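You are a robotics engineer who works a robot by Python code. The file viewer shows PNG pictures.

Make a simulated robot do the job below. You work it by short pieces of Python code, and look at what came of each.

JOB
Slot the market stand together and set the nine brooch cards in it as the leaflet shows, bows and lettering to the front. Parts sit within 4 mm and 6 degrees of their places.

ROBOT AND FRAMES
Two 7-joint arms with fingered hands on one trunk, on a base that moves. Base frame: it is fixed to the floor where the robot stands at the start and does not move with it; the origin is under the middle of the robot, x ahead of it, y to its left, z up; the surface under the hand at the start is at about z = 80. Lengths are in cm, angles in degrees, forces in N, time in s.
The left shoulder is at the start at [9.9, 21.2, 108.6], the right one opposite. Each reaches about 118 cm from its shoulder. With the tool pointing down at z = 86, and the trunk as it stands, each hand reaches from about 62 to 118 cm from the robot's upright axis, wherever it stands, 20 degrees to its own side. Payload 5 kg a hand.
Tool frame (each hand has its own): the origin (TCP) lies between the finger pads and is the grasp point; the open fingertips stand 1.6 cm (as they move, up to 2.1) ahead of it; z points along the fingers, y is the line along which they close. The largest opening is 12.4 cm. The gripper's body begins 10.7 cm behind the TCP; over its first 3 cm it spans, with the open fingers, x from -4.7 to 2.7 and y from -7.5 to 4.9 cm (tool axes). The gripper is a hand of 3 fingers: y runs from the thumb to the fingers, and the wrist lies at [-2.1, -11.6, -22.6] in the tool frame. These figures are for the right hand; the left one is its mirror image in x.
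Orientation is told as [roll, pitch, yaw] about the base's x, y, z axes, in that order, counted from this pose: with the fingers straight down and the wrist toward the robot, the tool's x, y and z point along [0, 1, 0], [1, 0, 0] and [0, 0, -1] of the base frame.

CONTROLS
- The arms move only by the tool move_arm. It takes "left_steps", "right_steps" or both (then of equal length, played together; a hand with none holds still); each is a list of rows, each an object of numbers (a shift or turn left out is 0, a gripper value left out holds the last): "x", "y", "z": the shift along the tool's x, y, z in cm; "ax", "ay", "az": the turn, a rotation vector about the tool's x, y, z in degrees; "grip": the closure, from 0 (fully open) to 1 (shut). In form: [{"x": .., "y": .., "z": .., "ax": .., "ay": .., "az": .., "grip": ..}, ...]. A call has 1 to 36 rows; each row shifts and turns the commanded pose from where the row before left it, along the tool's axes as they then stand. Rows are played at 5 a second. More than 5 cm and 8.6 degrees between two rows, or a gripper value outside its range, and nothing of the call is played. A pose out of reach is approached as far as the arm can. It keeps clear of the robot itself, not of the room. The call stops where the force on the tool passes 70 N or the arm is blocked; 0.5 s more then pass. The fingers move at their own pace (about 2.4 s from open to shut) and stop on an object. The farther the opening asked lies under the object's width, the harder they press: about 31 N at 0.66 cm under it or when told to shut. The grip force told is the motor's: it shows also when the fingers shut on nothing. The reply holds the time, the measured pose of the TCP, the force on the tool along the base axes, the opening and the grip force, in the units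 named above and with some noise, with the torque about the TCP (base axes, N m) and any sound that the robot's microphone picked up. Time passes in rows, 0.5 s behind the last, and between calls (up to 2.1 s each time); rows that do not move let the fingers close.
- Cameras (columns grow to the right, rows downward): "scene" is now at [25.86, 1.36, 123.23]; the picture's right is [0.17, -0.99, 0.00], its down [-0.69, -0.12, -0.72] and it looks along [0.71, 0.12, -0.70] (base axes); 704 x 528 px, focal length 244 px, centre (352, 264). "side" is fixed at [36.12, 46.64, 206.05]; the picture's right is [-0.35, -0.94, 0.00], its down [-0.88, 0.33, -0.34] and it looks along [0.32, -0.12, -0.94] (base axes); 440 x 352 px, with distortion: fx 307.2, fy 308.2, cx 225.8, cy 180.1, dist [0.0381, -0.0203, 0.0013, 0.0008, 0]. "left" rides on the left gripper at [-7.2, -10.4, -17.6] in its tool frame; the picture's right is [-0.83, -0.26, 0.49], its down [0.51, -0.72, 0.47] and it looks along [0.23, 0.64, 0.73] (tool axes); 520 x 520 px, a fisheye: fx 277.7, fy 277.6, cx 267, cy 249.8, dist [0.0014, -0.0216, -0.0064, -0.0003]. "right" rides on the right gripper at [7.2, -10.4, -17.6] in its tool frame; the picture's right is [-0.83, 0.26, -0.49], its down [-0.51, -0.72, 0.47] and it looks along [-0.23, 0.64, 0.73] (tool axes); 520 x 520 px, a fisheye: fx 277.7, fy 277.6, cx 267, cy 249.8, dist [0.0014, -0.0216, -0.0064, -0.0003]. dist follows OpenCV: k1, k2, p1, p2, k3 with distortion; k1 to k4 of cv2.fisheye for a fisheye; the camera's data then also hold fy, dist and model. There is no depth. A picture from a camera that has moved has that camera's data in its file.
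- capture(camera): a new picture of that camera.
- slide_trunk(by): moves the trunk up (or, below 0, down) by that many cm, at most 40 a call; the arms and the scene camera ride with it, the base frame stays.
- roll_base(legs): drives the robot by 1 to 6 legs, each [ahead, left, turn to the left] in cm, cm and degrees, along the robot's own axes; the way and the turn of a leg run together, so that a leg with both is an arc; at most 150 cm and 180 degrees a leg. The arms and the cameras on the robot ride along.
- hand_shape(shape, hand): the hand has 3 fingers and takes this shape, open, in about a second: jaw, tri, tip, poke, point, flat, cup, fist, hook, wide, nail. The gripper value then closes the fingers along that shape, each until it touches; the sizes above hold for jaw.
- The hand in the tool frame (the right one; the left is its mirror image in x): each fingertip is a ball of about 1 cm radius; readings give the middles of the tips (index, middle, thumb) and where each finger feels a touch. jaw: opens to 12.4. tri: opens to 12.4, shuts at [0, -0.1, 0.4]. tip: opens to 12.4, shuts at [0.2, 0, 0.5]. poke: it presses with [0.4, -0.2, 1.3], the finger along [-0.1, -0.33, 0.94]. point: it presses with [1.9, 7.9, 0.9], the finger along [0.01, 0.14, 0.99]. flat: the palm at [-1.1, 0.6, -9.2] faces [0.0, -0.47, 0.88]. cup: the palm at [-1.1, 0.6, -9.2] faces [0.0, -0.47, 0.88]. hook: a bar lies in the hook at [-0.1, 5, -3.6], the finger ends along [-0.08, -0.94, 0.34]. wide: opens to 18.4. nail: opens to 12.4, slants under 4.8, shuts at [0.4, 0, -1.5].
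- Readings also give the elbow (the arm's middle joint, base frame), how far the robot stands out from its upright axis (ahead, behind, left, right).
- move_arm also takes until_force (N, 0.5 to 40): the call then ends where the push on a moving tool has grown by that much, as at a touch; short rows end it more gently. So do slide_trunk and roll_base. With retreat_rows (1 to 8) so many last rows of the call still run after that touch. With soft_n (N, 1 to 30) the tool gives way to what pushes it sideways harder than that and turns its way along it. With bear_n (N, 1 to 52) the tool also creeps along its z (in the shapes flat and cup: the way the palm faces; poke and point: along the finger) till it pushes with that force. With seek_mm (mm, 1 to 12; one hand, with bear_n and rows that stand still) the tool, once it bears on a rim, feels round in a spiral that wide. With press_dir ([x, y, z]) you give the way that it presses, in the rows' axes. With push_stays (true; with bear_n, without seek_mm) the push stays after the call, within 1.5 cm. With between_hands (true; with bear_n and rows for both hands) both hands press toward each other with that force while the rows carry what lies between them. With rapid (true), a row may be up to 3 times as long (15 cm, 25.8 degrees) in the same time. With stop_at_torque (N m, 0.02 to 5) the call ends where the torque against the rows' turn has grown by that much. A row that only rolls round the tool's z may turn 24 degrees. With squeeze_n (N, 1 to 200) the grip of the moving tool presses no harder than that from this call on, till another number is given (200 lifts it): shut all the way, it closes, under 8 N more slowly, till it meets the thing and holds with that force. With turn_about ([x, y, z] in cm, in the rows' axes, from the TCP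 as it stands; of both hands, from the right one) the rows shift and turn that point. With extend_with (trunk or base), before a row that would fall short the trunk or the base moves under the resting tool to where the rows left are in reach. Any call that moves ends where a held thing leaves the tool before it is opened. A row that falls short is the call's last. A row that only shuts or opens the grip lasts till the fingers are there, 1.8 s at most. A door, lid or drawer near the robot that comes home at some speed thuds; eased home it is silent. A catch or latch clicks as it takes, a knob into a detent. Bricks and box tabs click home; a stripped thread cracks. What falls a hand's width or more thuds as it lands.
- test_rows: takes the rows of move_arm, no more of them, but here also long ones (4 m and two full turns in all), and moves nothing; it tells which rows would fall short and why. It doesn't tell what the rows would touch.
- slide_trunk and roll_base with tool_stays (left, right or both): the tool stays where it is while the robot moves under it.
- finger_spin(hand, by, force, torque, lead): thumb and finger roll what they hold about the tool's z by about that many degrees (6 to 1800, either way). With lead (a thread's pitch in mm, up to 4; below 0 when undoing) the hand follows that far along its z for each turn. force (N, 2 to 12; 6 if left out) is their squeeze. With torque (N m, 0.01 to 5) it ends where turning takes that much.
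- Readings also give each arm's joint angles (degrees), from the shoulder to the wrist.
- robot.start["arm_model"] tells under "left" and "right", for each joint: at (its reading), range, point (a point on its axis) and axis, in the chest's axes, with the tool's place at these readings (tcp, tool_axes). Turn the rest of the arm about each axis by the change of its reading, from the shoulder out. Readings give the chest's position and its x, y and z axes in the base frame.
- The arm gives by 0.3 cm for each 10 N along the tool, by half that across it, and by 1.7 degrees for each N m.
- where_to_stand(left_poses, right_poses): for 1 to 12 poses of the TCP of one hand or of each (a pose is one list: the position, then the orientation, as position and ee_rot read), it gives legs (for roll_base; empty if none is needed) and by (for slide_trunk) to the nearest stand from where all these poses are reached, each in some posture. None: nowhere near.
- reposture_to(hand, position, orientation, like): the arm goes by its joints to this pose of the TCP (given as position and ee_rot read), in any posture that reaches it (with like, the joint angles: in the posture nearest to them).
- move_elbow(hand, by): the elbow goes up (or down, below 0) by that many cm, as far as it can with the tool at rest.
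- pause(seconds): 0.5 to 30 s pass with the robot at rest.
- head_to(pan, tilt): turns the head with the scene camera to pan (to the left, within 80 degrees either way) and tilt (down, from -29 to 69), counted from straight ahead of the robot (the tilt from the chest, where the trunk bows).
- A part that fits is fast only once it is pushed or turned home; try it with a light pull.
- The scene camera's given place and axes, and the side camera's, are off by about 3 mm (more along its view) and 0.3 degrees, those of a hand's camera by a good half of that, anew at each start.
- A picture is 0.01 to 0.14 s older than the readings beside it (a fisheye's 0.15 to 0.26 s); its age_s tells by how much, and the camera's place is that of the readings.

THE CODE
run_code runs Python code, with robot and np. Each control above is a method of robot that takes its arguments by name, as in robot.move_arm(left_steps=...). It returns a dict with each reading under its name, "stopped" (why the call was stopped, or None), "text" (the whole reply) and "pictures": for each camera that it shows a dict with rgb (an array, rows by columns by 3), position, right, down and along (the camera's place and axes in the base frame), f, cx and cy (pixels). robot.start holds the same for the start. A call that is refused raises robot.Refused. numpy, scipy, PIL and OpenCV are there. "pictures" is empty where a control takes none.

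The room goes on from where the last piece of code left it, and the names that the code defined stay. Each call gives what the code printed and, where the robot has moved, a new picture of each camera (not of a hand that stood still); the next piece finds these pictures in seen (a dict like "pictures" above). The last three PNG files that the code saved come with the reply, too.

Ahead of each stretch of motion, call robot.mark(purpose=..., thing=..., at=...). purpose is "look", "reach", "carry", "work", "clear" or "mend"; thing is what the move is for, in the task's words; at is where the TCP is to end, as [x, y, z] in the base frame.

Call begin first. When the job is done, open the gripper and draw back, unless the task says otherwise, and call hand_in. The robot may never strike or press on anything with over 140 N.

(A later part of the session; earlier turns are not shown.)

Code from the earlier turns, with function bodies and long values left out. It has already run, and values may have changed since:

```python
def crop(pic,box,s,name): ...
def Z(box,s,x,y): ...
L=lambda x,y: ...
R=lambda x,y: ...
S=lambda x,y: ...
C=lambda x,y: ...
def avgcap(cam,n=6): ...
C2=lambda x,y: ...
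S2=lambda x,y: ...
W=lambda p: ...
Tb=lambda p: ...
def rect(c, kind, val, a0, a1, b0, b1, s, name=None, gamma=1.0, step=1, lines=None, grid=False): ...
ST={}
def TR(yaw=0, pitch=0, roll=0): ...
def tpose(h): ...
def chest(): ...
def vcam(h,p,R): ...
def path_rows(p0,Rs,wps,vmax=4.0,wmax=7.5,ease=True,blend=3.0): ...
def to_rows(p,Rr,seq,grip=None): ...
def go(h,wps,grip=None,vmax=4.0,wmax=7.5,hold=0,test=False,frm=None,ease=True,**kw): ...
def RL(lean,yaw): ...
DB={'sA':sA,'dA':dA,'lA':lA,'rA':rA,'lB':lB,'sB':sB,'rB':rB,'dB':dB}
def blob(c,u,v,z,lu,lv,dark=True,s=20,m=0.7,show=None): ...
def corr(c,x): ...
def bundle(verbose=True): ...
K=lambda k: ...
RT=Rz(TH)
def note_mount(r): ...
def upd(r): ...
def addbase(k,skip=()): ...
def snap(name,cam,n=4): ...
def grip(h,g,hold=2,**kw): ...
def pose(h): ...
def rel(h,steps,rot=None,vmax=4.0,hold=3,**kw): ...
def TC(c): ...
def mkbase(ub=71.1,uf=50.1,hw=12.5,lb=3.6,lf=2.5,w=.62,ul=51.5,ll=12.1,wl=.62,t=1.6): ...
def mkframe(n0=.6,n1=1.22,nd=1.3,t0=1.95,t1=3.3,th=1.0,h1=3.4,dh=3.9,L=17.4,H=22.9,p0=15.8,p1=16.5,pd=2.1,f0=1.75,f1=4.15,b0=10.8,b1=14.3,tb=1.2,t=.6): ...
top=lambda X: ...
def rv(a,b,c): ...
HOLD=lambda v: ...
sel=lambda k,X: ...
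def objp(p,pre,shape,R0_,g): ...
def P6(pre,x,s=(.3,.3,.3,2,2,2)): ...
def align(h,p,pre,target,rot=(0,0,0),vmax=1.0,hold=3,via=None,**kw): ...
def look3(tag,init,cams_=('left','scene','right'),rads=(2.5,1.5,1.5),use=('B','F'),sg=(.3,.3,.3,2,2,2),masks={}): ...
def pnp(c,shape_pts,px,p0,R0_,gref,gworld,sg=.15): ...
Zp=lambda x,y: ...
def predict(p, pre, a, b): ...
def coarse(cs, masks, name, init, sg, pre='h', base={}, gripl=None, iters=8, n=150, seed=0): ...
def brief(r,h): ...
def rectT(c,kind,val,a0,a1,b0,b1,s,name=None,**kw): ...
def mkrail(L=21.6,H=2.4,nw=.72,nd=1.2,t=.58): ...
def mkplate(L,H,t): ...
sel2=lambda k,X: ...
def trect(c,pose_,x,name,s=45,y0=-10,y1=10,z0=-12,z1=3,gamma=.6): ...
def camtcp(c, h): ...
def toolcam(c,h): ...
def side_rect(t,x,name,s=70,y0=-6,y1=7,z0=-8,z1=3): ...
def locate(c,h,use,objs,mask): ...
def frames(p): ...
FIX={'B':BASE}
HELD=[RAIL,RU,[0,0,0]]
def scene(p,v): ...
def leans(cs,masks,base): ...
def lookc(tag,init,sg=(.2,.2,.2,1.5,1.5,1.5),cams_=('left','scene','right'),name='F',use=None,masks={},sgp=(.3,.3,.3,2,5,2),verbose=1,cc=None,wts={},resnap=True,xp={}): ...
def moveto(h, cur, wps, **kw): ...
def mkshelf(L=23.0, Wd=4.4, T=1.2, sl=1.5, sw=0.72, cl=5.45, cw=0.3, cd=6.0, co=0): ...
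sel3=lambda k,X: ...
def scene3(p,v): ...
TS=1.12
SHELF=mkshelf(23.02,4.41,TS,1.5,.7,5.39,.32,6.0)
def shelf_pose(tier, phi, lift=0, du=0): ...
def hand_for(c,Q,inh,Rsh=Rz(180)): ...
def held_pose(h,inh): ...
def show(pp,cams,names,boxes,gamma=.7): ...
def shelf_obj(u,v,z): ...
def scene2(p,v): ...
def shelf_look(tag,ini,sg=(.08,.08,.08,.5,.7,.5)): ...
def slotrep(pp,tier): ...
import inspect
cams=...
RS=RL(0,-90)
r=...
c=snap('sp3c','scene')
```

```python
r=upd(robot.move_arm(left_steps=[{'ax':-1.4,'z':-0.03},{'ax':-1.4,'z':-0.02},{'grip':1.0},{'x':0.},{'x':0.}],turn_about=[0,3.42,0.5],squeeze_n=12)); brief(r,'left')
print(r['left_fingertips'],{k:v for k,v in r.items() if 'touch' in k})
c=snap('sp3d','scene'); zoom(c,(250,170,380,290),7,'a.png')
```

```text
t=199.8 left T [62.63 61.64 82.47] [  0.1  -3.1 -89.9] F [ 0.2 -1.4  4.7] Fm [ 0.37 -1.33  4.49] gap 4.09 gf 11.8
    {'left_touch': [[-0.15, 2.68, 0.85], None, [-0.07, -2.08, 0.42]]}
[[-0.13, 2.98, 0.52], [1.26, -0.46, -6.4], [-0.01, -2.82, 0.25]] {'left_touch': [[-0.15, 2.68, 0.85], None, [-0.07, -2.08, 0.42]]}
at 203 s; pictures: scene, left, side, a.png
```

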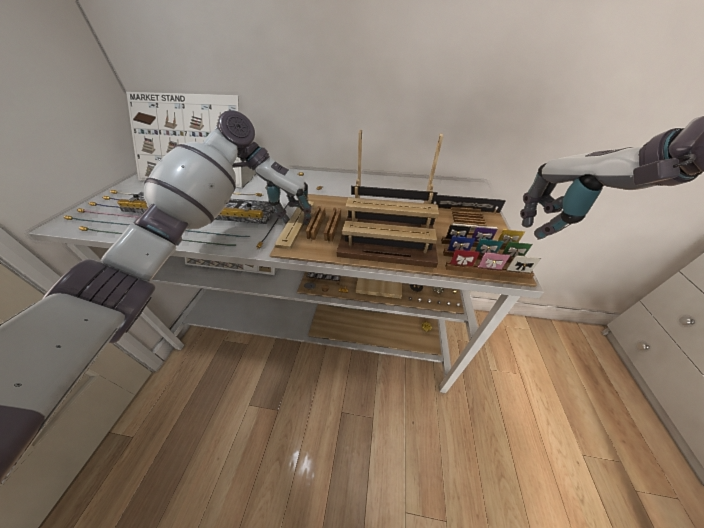

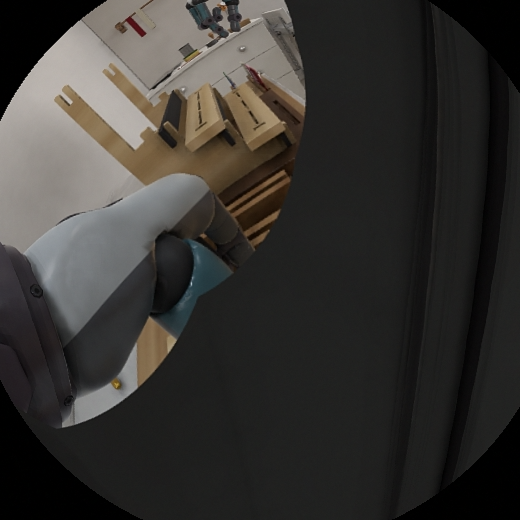

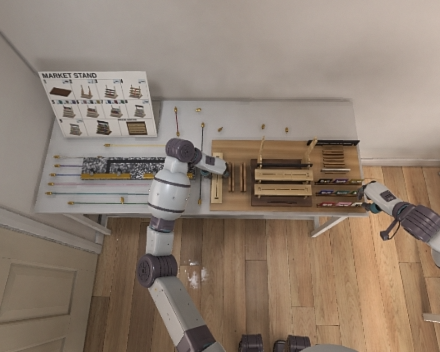

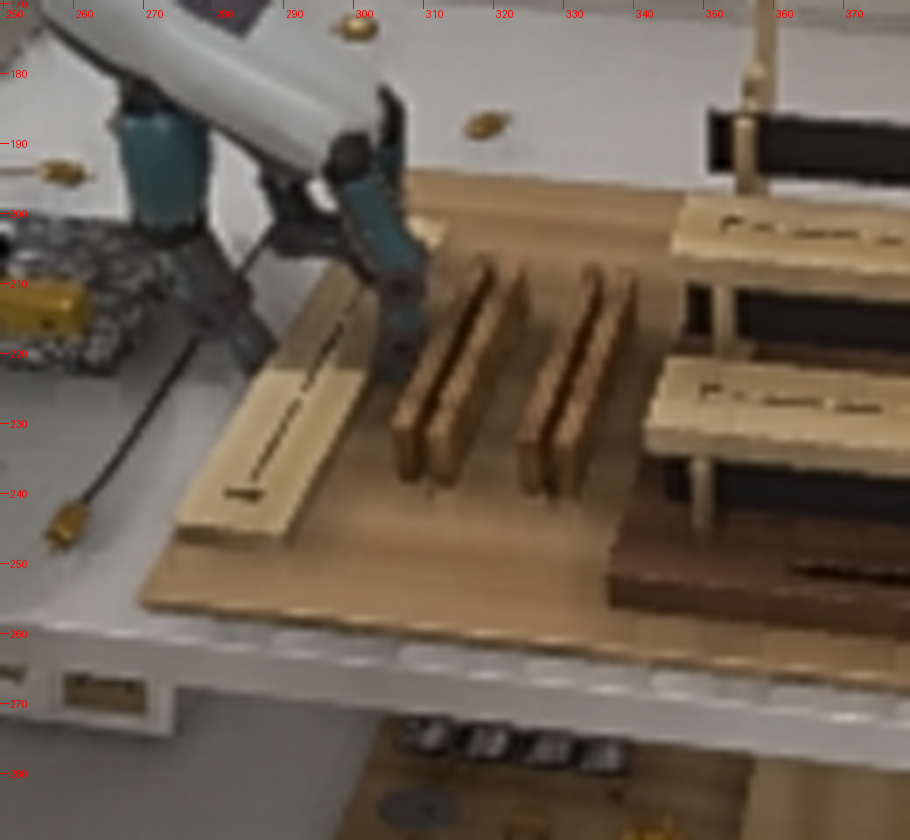

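```python
p_,R_=pose('left'); pt=Tb(p_); Rt=RT.T@R_
cen=np.array([62.66,61.6,81.12+TS/2]); Rsh=Rz(90)
INH=(Rt.T@(cen-pt),Rt.T@Rsh); print(INH)
robot.mark(purpose='carry',thing='top shelf',at=list(W([65.7,34.39,95.2])))
r=rel('left',[[0,0.05,0.8],[0,0.2,3.5]],vmax=1.2,hold=2)
print(r['left_fingertips'],{k:v for k,v in r.items() if 'touch' in k})
c=snap('sp3e','scene'); 
p_,R_=pose('left'); o=(SHELF,Tb(p_)+RT.T@R_@INH[0],RT.T@R_@INH[1])
draw(TC(c),[o],(250,170,380,290),7,'a.png',None,.8,[o])
```

```text
(array([ 0.02705572, -0.00142505,  0.78677842]), array([[ 0.00185633, -0.99999652,  0.00187589],
       [-0.99851183, -0.00175133,  0.05450736],
       [-0.05450388, -0.00197428, -0.99851161]]))
t=204.4 left T [62.55 61.99 85.69] [ -0.1  -2.8 -89.9] F [-0.1  0.5 -1. ] Fm [ 0.25 -0.13 -0.14] gap 4.05 gf 11.8
    {'left_touch': [[-0.09, 2.27, 0.44], None, [0.01, -2.16, 0.4]]}
[[-0.13, 2.98, 0.52], [1.23, -0.47, -6.97], [-0.01, -2.82, 0.25]] {'left_touch': [[-0.09, 2.27, 0.44], None, [0.01, -2.16, 0.4]]}
at 204 s; pictures: scene, left, side, a.png
```

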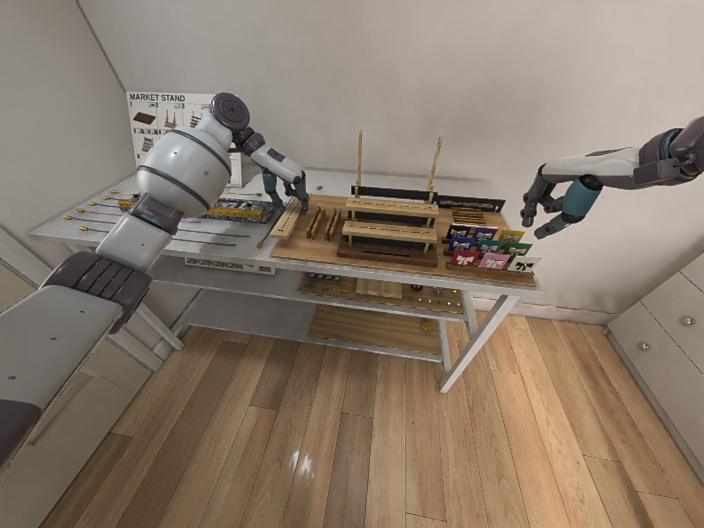

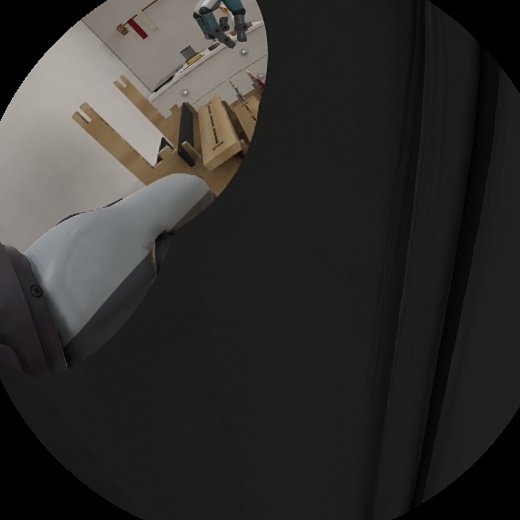

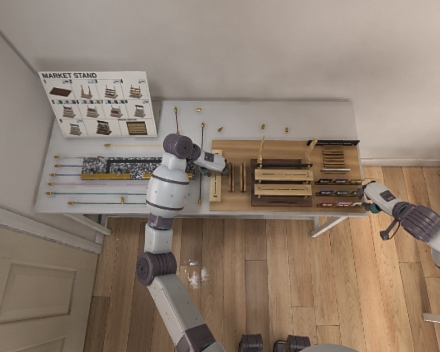

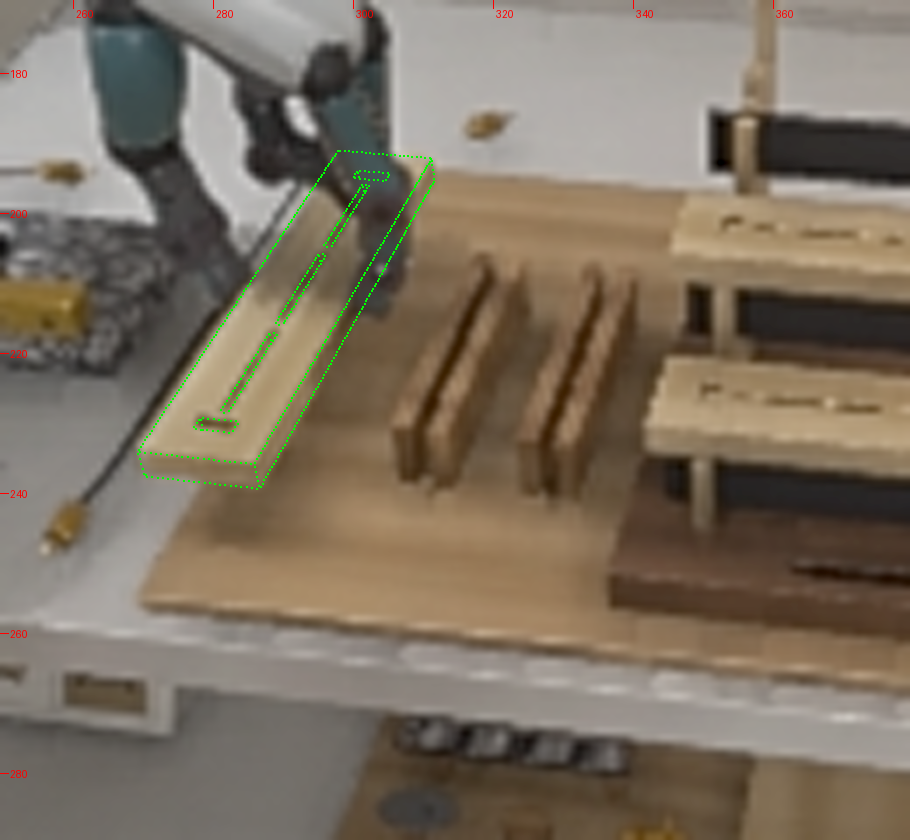

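```python
INH=(np.array([0.03,0.05,0.79]),INH[1])
c2,Q2=shelf_pose(2,0,lift=1.55,du=-0.3)
pH,RH=hand_for(c2,Q2,INH); print(pH,R2e(RT.T@RH))
wp=[([60.5,61.5,93],RL(3,-68)),([58.5,58,97.5],RL(3,-28)),([59.5,46,98.3],RL(3,0)),([63.5,35.5,97.6],RH),(pH,RH)]
go('left',wp,test=True)
r=go('left',wp,vmax=3.2,wmax=6.5,hold=3)
print({k:v for k,v in r.items() if 'touch' in k})
ini=held_pose('left',INH); print(np.round(ini,2))
pp,cams=shelf_look('s2a',ini,sg=(.15,.15,.15,1,1,1)); slotrep(pp,2)
show(pp,cams,['F','GL','GR','S1'],{'left':((130,200,420,480),4),'right':((100,50,280,220),5)})
```

```text
[65.30707203 34.35835285 96.67604252] [ 0.10764073 -3.12458995  0.10049301]
18 every row is in reach
left fingertips at the last pose, as now bent (base frame): [[76.2, 6.6, 96.2], [73.1, 9.2, 103.5], [70.7, 8.9, 96.1]]
t=209.1 left T [65.49 34.31 96.32] [ 0.4 -3.1 -0.1] F [ 0.2 -0.3 -0.6] Fm [ 0.35  0.1  -0.8 ] gap 4.02 gf 12.1
    {'left_touch': [[-0.13, 2.32, 0.66], None, [0.07, -2.13, 0.35]]}
{'left_touch': [[-0.13, 2.32, 0.66], None, [0.07, -2.13, 0.35]]}
[ 6.337e+01  3.436e+01  9.498e+01  2.900e-01  3.000e-02 -2.000e-01]
coarse [63.49 34.4  94.72  0.86  1.04 -0.34]  fit {'hu': 63.33, 'hv': 34.37, 'hz': 94.99, 'ha': 0.29, 'hb': 1.23, 'hc': -0.71, 'GLa': 0.34, 'GRa': -0.04, 'GLu': 0.0, 'GRu': 0.01}
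GL slot minus tab foot [-0.05  0.02  1.21]
GR slot minus tab foot [-0.29 -0.05  1.12]
at 209 s; pictures: scene, left, side, l.png, r.png
```

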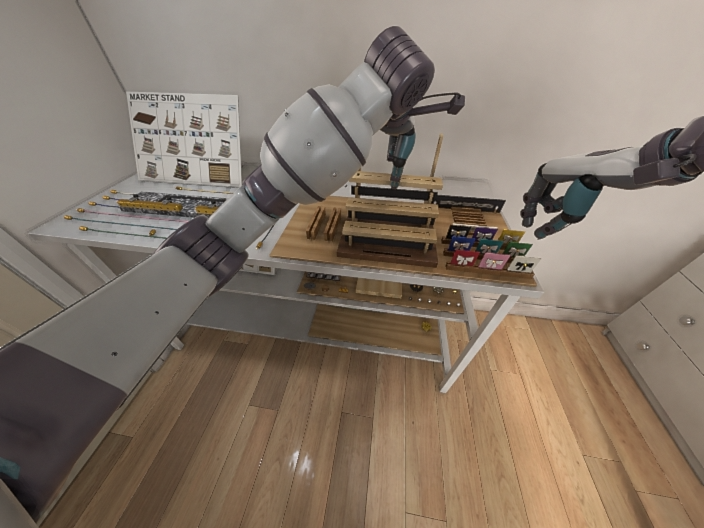

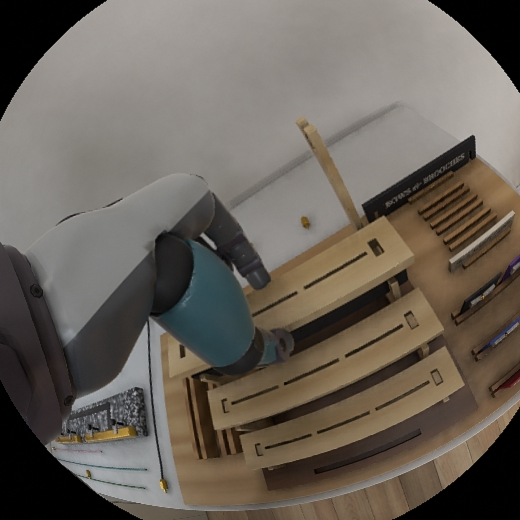

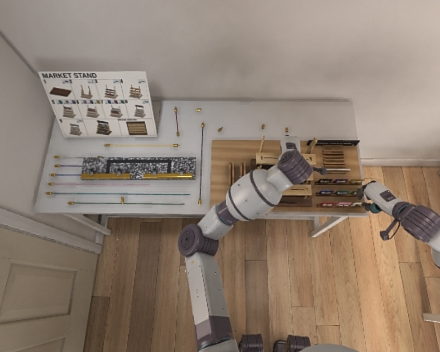

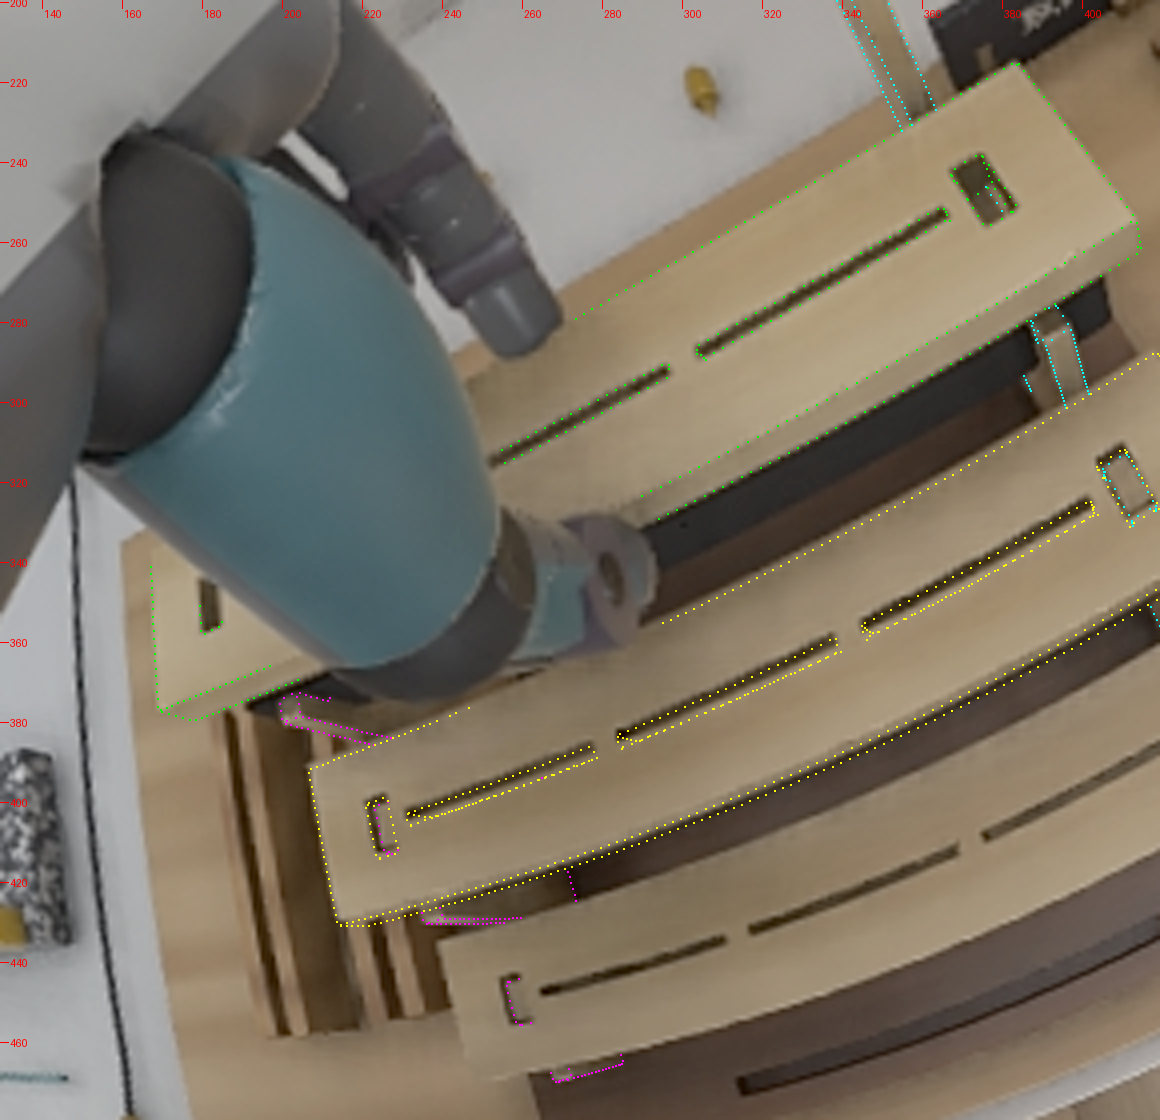

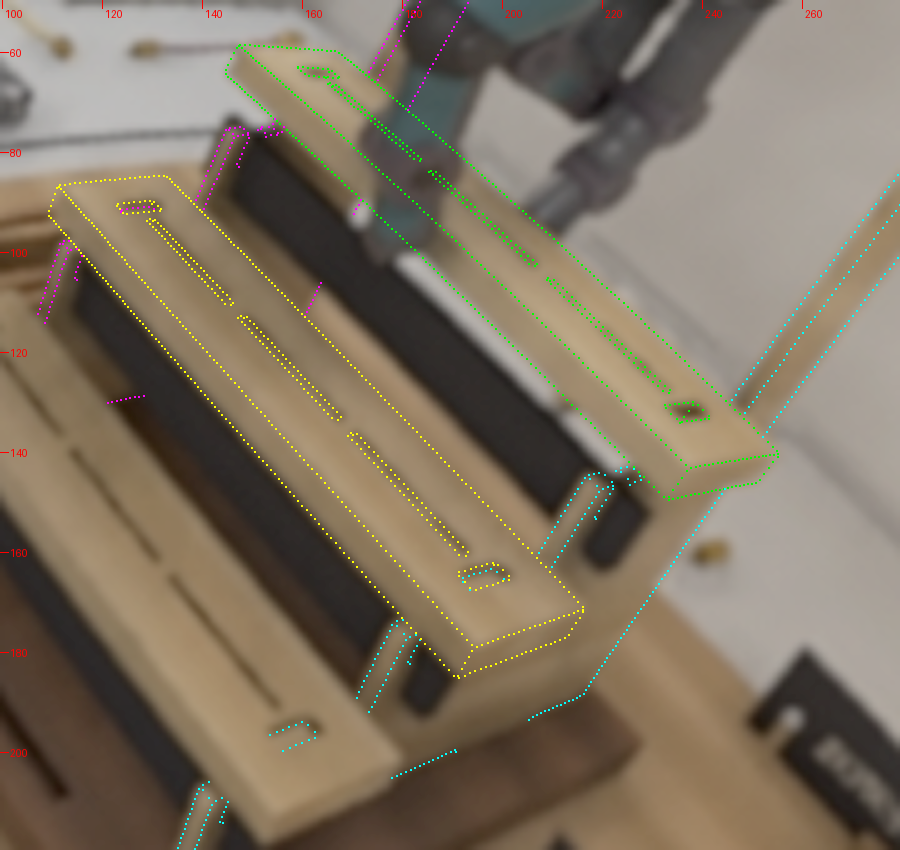

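```python
def scene(p,v):
    o={**FIX,**frames(p)}
    for k in FIX:
        if any((k+'_'+a) in p for a in 'uvzabc'):
            s,c,R_=FIX[k]; o[k]=(s,c+np.array([p.get(k+'_'+a,0) for a in 'uvz']),rv(*[p.get(k+'_'+a,0) for a in 'abc'])@R_)
    if 'hu' in p: o['F']=objp(p,'h',*HELD)
    return o
xp={k+'_'+a:(0,s) for k in('S0','S1') for a,s in(('u',.1),('v',.08),('z',.05),('c',.4))}
pp,cams=lookc('s2a',[pp['h'+k] for k in 'uvzabc'],sg=(.03,.03,.03,.2,.3,.2),sgp=(.3,.3,.3,2,2,2),cc=['left','right'],wts={'scene':.4},resnap=False,xp=xp,verbose=2); slotrep(pp,2)
show(pp,cams,['F','GL','GR','S1'],{'left':((340,220,440,340),9)})
zoom(DB['ls2a'],(340,220,440,340),9,'b.png',grid=0,gamma=.7)
```

```text
hu=63.26(0.02) hv=34.36(0.01) hz=95.13(0.02) ha=0.16(0.07) hb=1.46(0.19) hc=-0.83(0.08) GLa=0.35(0.09) GRa=0.05(0.05) GLu=-0.00(0.01) GRu=0.00(0.02) S0_u=-0.02(0.01) S0_v=-0.02(0.01) S0_z=0.06(0.01) S0_c=-0.05(0.05) S1_u=0.12(0.01) S1_v=-0.00(0.01) S1_z=0.06(0.01) S1_c=-0.03(0.05)
   left [ 0.01  0.16  0.05 -0.04  0.18 -0.11]
   scene [-0.09  0.02  0.08  0.   -0.04 -0.01]
   right [ 0.05  0.03  0.36  0.02 -0.06 -0.1 ]
   {'left:B': '246/0.20', 'left:RA1': '64/0.31', 'left:RA2': '90/0.51', 'left:S0': '441/0.12', 'left:S1': '453/0.12', 'left:GL': '94/0.19', 'left:GR': '209/0.23', 'left:F': '282/0.13', 'scene:B': '236/0.21', 'scene:RA0': '95/0.39', 'scene:RA1': '96/0.15', 'scene:RA2': '243/0.17', 'scene:S0': '428/0.19', 'scene:S1': '401/0.22', 'scene:GL': '133/0.34', 'scene:GR': '214/0.21', 'scene:F': '359/0.24', 'right:B': '258/0.17', 'right:RA0': '87/0.33', 'right:RA1': '78/0.17', 'right:RA2': '216/0.22', 'right:S0': '474/0.28', 'right:S1': '439/0.26', 'right:GL': '183/0.47', 'right:GR': '252/0.34', 'right:F': '411/0.25'}
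coarse [63.34 34.34 94.94  0.4   2.01 -0.58]  fit {'hu': 63.26, 'hv': 34.36, 'hz': 95.13, 'ha': 0.16, 'hb': 1.46, 'hc': -0.83, 'GLa': 0.35, 'GRa': 0.05, 'GLu': -0.0, 'GRu': 0.0, 'S0_u': -0.02, 'S0_v': -0.02, 'S0_z': 0.06, 'S0_c': -0.05, 'S1_u': 0.12, 'S1_v': -0.0, 'S1_z': 0.06, 'S1_c': -0.03}
GL slot minus tab foot [-0.09  0.    1.32]
GR slot minus tab foot [-0.37 -0.05  1.27]
at 209 s; pictures: l.png, b.png
```

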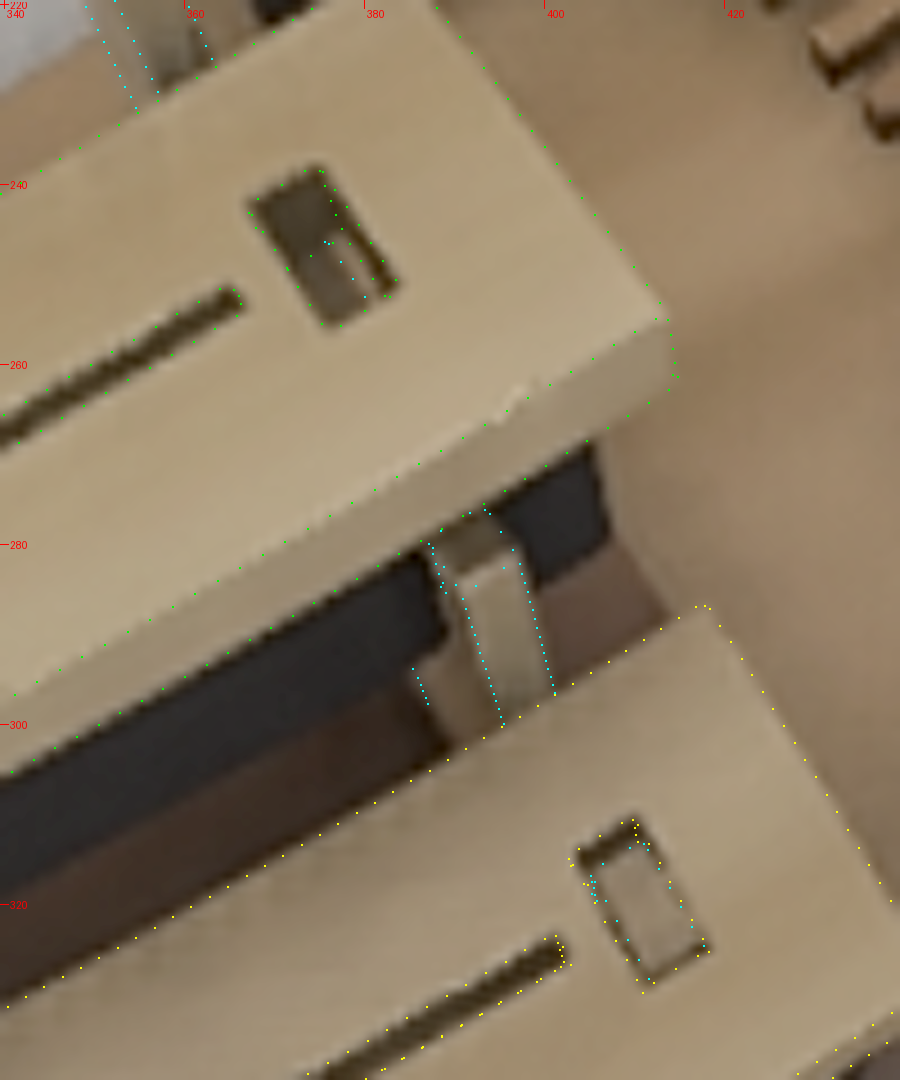

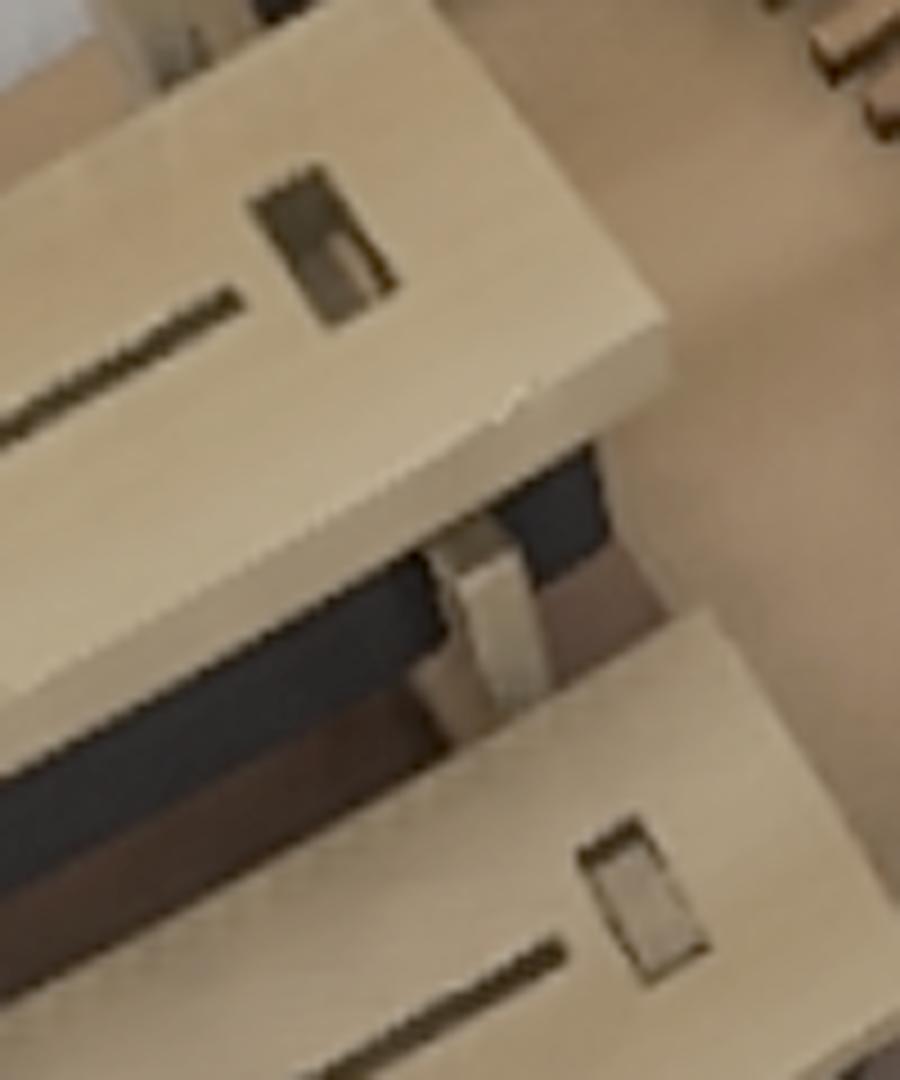

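```python
FIX['S0']=shelf_obj(55.80,34.40,85.83); FIX['S1']=shelf_obj(60.80,34.44,89.84)
a=pose('left')
r=align('left',pp,'h',[63.54,34.39,94.98],vmax=0.5,hold=3)
ini=predict(pp,'h',a,pose('left')); print(np.round(ini,2))
pp,cams=lookc('s2b',ini,sg=(.05,.05,.05,.3,.4,.3),sgp=(.3,.3,.3,2,2,2),cc=['left','right'],wts={'scene':.4}); slotrep(pp,2)
show(pp,cams,['F','GL','GR','S1'],{'left':((130,200,440,440),4)})
```

```text
t=210.0 left T [65.55 34.31 96.38] [ 0.3 -4.4  0.7] F [ 0.6  0.2 -0.6] Fm [-0.02  0.45 -0.56] gap 4.02 gf 12.4
    {'left_touch': [[-0.2, 2.39, 0.66], None, [0.02, -2.17, 0.46]]}
[ 6.336e+01  3.432e+01  9.514e+01  1.100e-01  1.200e-01 -3.000e-02]
coarse [ 6.351e+01  3.436e+01  9.505e+01 -2.100e-01  4.400e-01  9.000e-02]  fit {'hu': 63.53, 'hv': 34.35, 'hz': 95.09, 'ha': 0.09, 'hb': -0.12, 'hc': -0.12, 'GLa': 0.38, 'GRa': 0.07, 'GLu': -0.0, 'GRu': -0.01}
GL slot minus tab foot [0.06 0.03 1.33]
GR slot minus tab foot [ 0.03 -0.03  1.3 ]
at 210 s; pictures: scene, side, l.png
```

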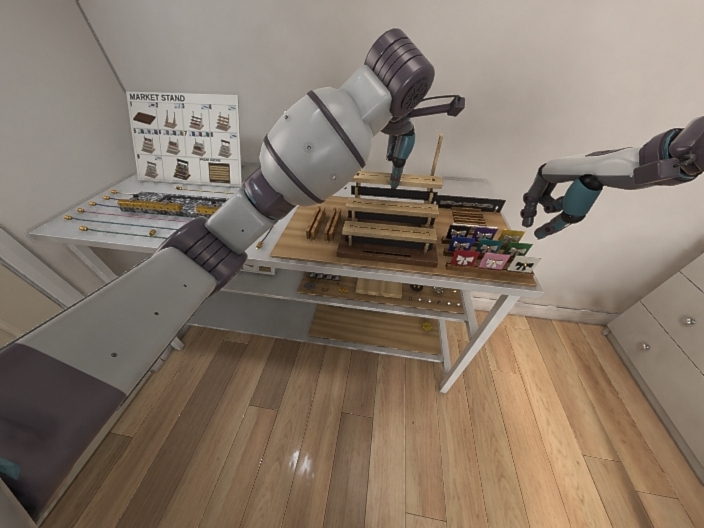

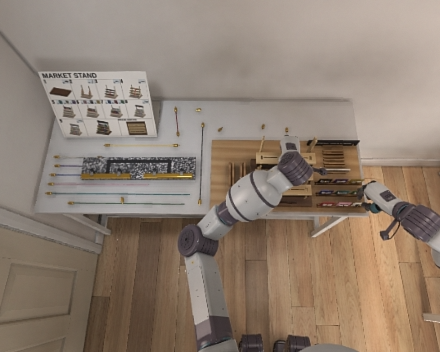

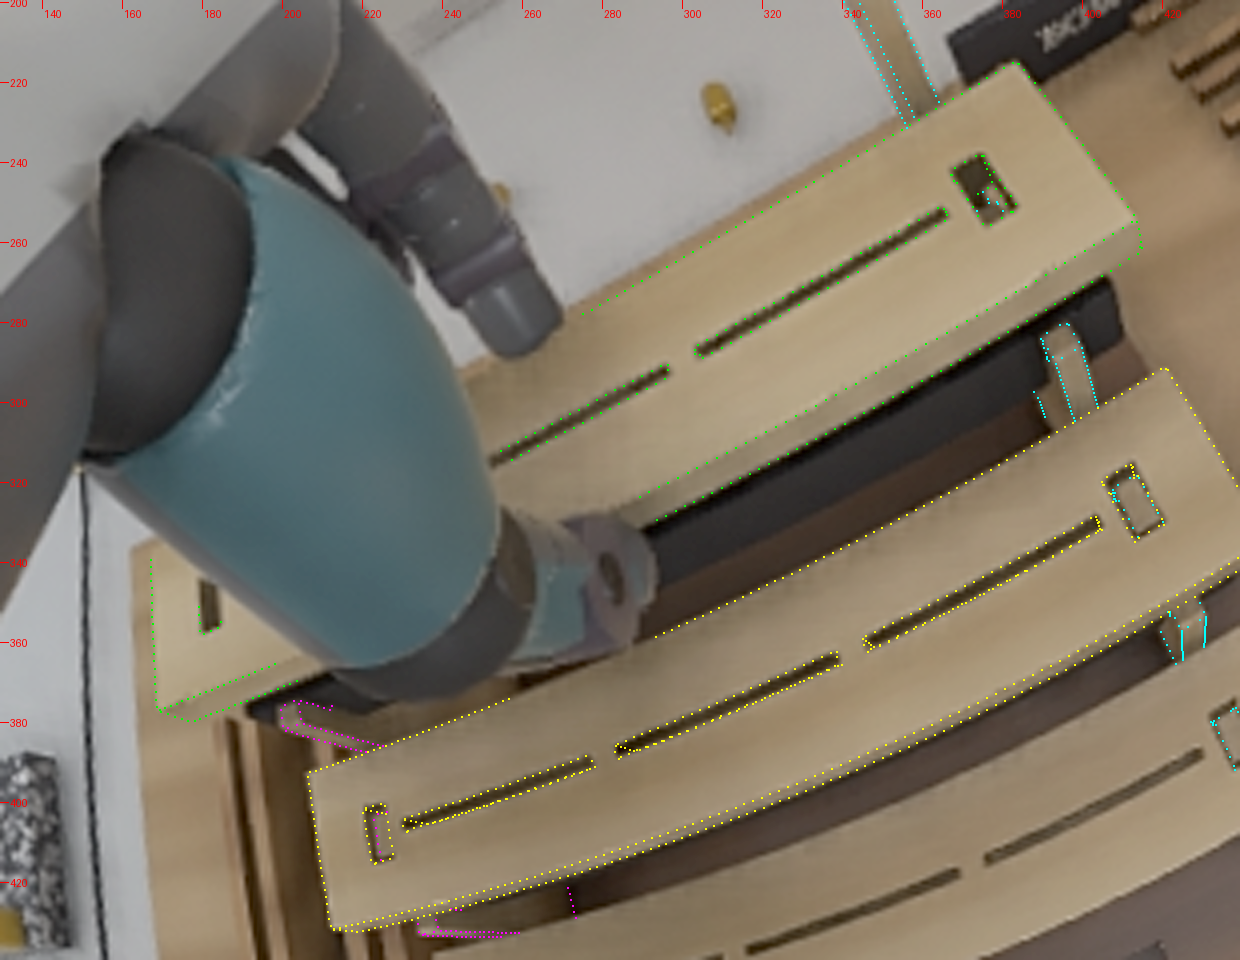

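```python
a=pose('left')
r=rel('left',[[0,0,-1.38]],vmax=0.3,hold=3,until_force=2.5)
ini=predict(pp,'h',a,pose('left')); print(np.round(ini,2))
pp,cams=lookc('s2c',ini,sg=(.08,.05,.1,.5,.5,.3),sgp=(.3,.3,.3,2,2,2),cc=['left','right'],wts={'scene':.4}); slotrep(pp,2)
show(pp,cams,['F','GL','GR','S1'],{'left':((130,200,440,440),4),'right':((100,50,280,220),5)})
```

```text
t=212.2 left T [65.66 34.41 95.23] [ 0.3 -4.5  0.7] F [0.1 0.3 0.2] Fm [0.15 0.02 0.07] gap 4.02 gf 12.0
    {'left_touch': [[-0.17, 2.27, 0.62], None, [-0.05, -2.08, 0.46]]}
[ 6.364e+01  3.445e+01  9.393e+01  6.000e-02 -1.700e-01 -1.400e-01]
coarse [6.362e+01 3.438e+01 9.376e+01 1.300e-01 1.000e-02 4.000e-02]  fit {'hu': 63.55, 'hv': 34.37, 'hz': 93.84, 'ha': -0.07, 'hb': -0.16, 'hc': -0.14, 'GLa': 0.31, 'GRa': -0.01, 'GLu': -0.0, 'GRu': 0.01}
GL slot minus tab foot [0.09 0.04 0.06]
GR slot minus tab foot [ 0.03 -0.03  0.08]
at 212 s; pictures: scene, left, side, l.png, r.png
```

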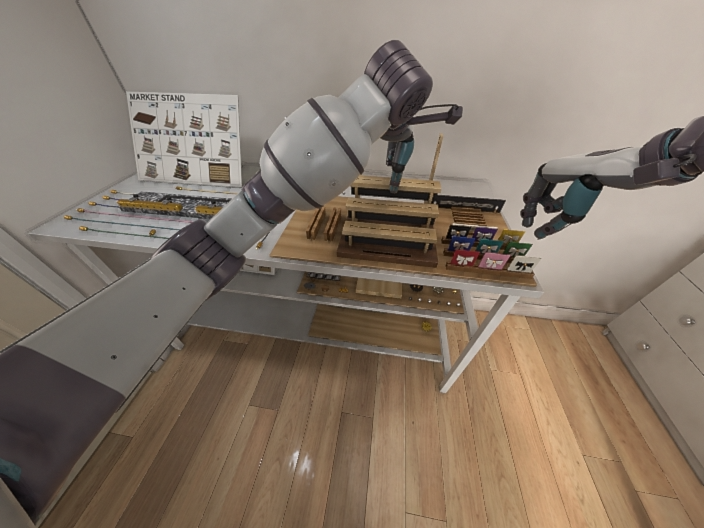

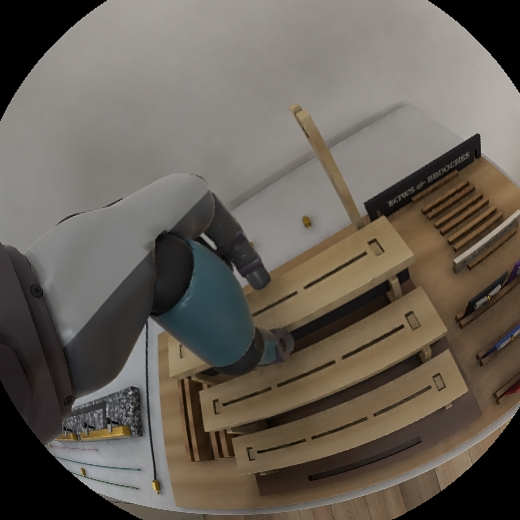

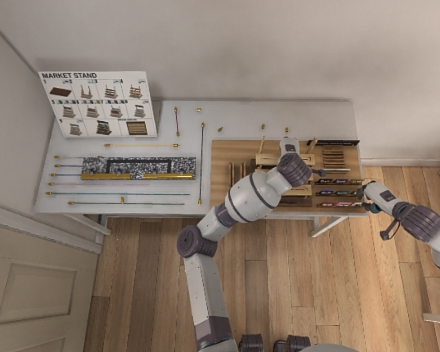

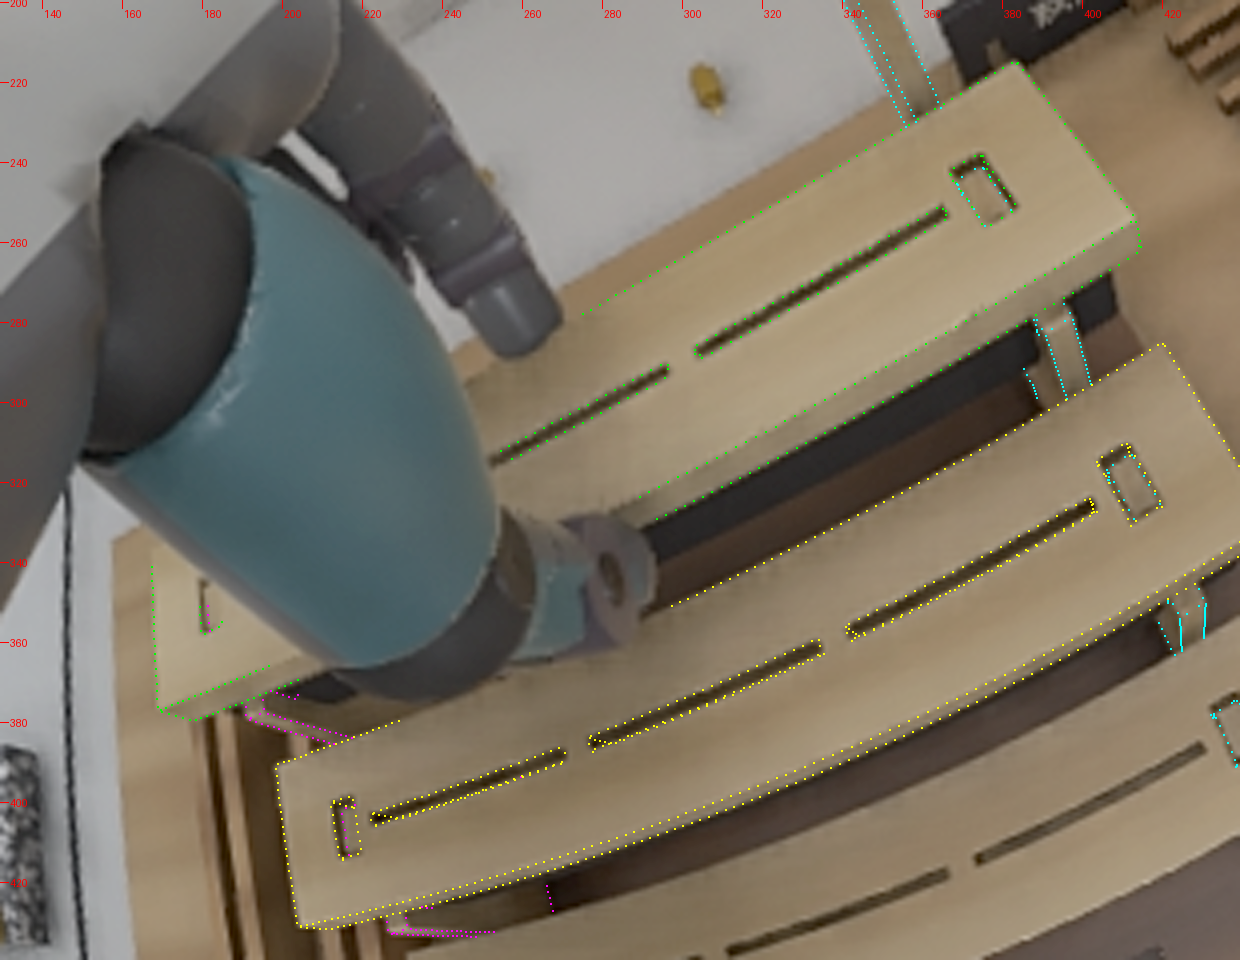

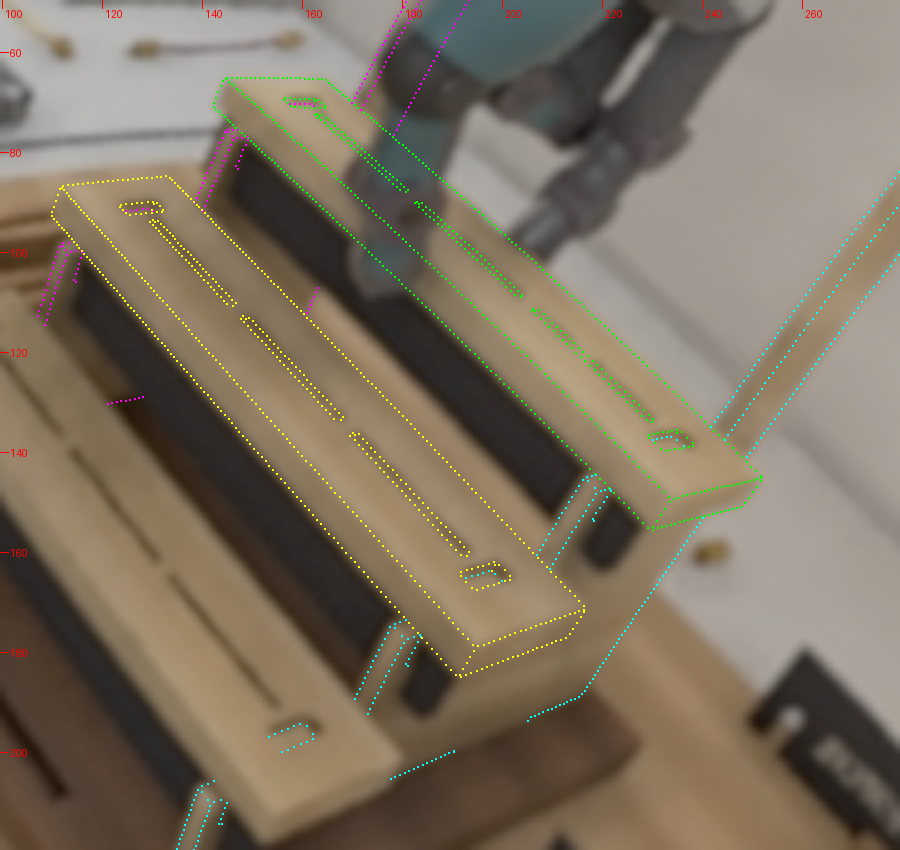

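```python
FIX['S2']=shelf_obj(65.76,34.37,93.84)
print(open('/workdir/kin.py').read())
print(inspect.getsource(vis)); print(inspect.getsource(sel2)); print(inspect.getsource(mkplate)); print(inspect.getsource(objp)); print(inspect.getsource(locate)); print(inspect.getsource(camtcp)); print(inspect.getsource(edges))
print({k:v for k,v in ST.items() if k not in('pictures','text','arm_model')})
```

```text
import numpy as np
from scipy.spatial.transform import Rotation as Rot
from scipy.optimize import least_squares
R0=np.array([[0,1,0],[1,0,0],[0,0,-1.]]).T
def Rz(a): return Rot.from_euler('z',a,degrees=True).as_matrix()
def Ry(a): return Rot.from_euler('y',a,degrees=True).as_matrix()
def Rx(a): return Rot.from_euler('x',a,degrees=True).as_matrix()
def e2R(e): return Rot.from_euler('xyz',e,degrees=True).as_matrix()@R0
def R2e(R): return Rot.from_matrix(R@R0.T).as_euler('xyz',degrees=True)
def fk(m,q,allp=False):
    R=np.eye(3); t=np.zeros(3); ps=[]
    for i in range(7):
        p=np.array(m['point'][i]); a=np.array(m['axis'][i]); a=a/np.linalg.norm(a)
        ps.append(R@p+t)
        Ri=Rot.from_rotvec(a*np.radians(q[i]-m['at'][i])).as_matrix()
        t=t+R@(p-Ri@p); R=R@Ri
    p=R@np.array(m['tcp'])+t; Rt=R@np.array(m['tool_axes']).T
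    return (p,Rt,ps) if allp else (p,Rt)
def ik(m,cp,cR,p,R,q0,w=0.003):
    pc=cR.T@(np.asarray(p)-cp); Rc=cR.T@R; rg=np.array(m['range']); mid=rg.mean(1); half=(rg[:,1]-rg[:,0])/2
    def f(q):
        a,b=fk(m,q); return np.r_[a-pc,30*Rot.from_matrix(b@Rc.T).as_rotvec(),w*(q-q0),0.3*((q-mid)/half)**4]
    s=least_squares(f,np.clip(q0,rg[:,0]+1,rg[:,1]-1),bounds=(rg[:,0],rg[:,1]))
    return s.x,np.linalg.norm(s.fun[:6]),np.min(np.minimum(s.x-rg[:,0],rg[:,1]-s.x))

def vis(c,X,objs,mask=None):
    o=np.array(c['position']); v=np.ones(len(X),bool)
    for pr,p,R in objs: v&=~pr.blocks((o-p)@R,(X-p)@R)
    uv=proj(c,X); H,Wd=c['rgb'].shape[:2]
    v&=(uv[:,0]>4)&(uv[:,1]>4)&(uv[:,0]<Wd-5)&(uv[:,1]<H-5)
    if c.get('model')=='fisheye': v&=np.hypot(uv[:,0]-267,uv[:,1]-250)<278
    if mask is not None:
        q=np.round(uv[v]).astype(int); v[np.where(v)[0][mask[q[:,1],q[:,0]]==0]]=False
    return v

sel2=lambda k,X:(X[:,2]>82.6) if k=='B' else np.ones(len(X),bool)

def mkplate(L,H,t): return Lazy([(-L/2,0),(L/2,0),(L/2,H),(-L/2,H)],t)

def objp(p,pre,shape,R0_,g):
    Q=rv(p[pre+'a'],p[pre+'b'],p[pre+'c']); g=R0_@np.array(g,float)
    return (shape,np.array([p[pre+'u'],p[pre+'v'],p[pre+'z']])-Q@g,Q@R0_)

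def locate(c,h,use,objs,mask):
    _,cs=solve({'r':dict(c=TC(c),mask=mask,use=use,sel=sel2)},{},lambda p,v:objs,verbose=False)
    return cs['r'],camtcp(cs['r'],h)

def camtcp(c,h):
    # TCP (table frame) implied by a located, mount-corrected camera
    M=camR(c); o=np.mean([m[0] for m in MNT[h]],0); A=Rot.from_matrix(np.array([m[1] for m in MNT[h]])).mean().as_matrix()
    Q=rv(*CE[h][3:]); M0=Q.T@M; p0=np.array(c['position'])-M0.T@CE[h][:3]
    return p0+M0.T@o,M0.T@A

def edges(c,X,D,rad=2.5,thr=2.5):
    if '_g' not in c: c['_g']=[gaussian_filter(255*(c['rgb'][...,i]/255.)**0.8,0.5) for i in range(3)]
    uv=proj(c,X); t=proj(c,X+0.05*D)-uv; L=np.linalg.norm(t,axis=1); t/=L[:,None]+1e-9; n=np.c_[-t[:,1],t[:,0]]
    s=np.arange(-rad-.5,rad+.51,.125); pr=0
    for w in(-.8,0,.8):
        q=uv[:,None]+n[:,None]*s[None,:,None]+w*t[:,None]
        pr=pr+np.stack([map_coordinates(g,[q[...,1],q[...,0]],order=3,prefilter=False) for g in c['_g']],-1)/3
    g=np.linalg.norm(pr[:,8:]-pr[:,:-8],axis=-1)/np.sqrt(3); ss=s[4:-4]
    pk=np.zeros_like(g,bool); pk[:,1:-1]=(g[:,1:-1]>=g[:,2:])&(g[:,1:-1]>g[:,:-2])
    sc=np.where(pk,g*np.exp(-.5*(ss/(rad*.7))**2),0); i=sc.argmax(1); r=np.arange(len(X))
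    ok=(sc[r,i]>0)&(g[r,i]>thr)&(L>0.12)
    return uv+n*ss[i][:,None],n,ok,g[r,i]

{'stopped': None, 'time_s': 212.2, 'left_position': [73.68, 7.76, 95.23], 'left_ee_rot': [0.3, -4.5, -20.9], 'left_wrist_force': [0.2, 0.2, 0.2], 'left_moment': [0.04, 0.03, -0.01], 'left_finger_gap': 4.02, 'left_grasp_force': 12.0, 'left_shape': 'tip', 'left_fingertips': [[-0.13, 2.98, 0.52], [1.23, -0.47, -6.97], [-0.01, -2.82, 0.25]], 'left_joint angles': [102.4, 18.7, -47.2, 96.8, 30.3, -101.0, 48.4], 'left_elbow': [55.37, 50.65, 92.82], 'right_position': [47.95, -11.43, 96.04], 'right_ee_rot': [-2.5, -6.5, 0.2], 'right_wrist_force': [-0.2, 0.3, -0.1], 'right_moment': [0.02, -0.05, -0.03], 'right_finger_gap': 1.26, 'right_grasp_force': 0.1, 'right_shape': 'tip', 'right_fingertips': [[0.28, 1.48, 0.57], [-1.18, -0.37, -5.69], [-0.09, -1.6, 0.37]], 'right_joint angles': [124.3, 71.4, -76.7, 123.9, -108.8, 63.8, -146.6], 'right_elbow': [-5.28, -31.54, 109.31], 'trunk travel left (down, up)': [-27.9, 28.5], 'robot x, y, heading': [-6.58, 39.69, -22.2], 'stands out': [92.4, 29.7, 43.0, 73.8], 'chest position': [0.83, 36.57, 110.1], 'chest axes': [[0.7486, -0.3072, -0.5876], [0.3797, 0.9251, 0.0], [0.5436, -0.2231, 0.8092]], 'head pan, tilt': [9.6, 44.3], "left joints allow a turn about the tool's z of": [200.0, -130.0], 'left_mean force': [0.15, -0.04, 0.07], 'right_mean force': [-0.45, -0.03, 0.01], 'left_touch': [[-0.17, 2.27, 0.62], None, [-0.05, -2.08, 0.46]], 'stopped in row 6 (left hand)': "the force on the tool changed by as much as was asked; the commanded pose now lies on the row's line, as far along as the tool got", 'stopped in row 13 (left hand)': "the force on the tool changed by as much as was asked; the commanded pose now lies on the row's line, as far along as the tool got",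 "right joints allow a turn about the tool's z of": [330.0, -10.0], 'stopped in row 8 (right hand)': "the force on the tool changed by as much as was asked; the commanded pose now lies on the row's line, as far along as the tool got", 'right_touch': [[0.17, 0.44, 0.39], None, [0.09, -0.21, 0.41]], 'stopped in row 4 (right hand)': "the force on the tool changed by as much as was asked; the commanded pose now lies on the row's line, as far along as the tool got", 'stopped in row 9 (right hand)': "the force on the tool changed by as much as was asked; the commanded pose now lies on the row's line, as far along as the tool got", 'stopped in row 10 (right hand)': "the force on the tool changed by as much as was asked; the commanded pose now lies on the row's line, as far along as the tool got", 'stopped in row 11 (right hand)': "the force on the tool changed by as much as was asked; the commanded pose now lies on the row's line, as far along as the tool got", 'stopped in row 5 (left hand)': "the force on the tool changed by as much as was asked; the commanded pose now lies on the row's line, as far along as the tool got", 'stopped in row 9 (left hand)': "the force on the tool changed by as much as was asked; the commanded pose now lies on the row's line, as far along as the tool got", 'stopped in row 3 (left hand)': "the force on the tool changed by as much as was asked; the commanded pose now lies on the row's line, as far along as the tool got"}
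at 212 s; pictures: none, as the robot has not moved
```

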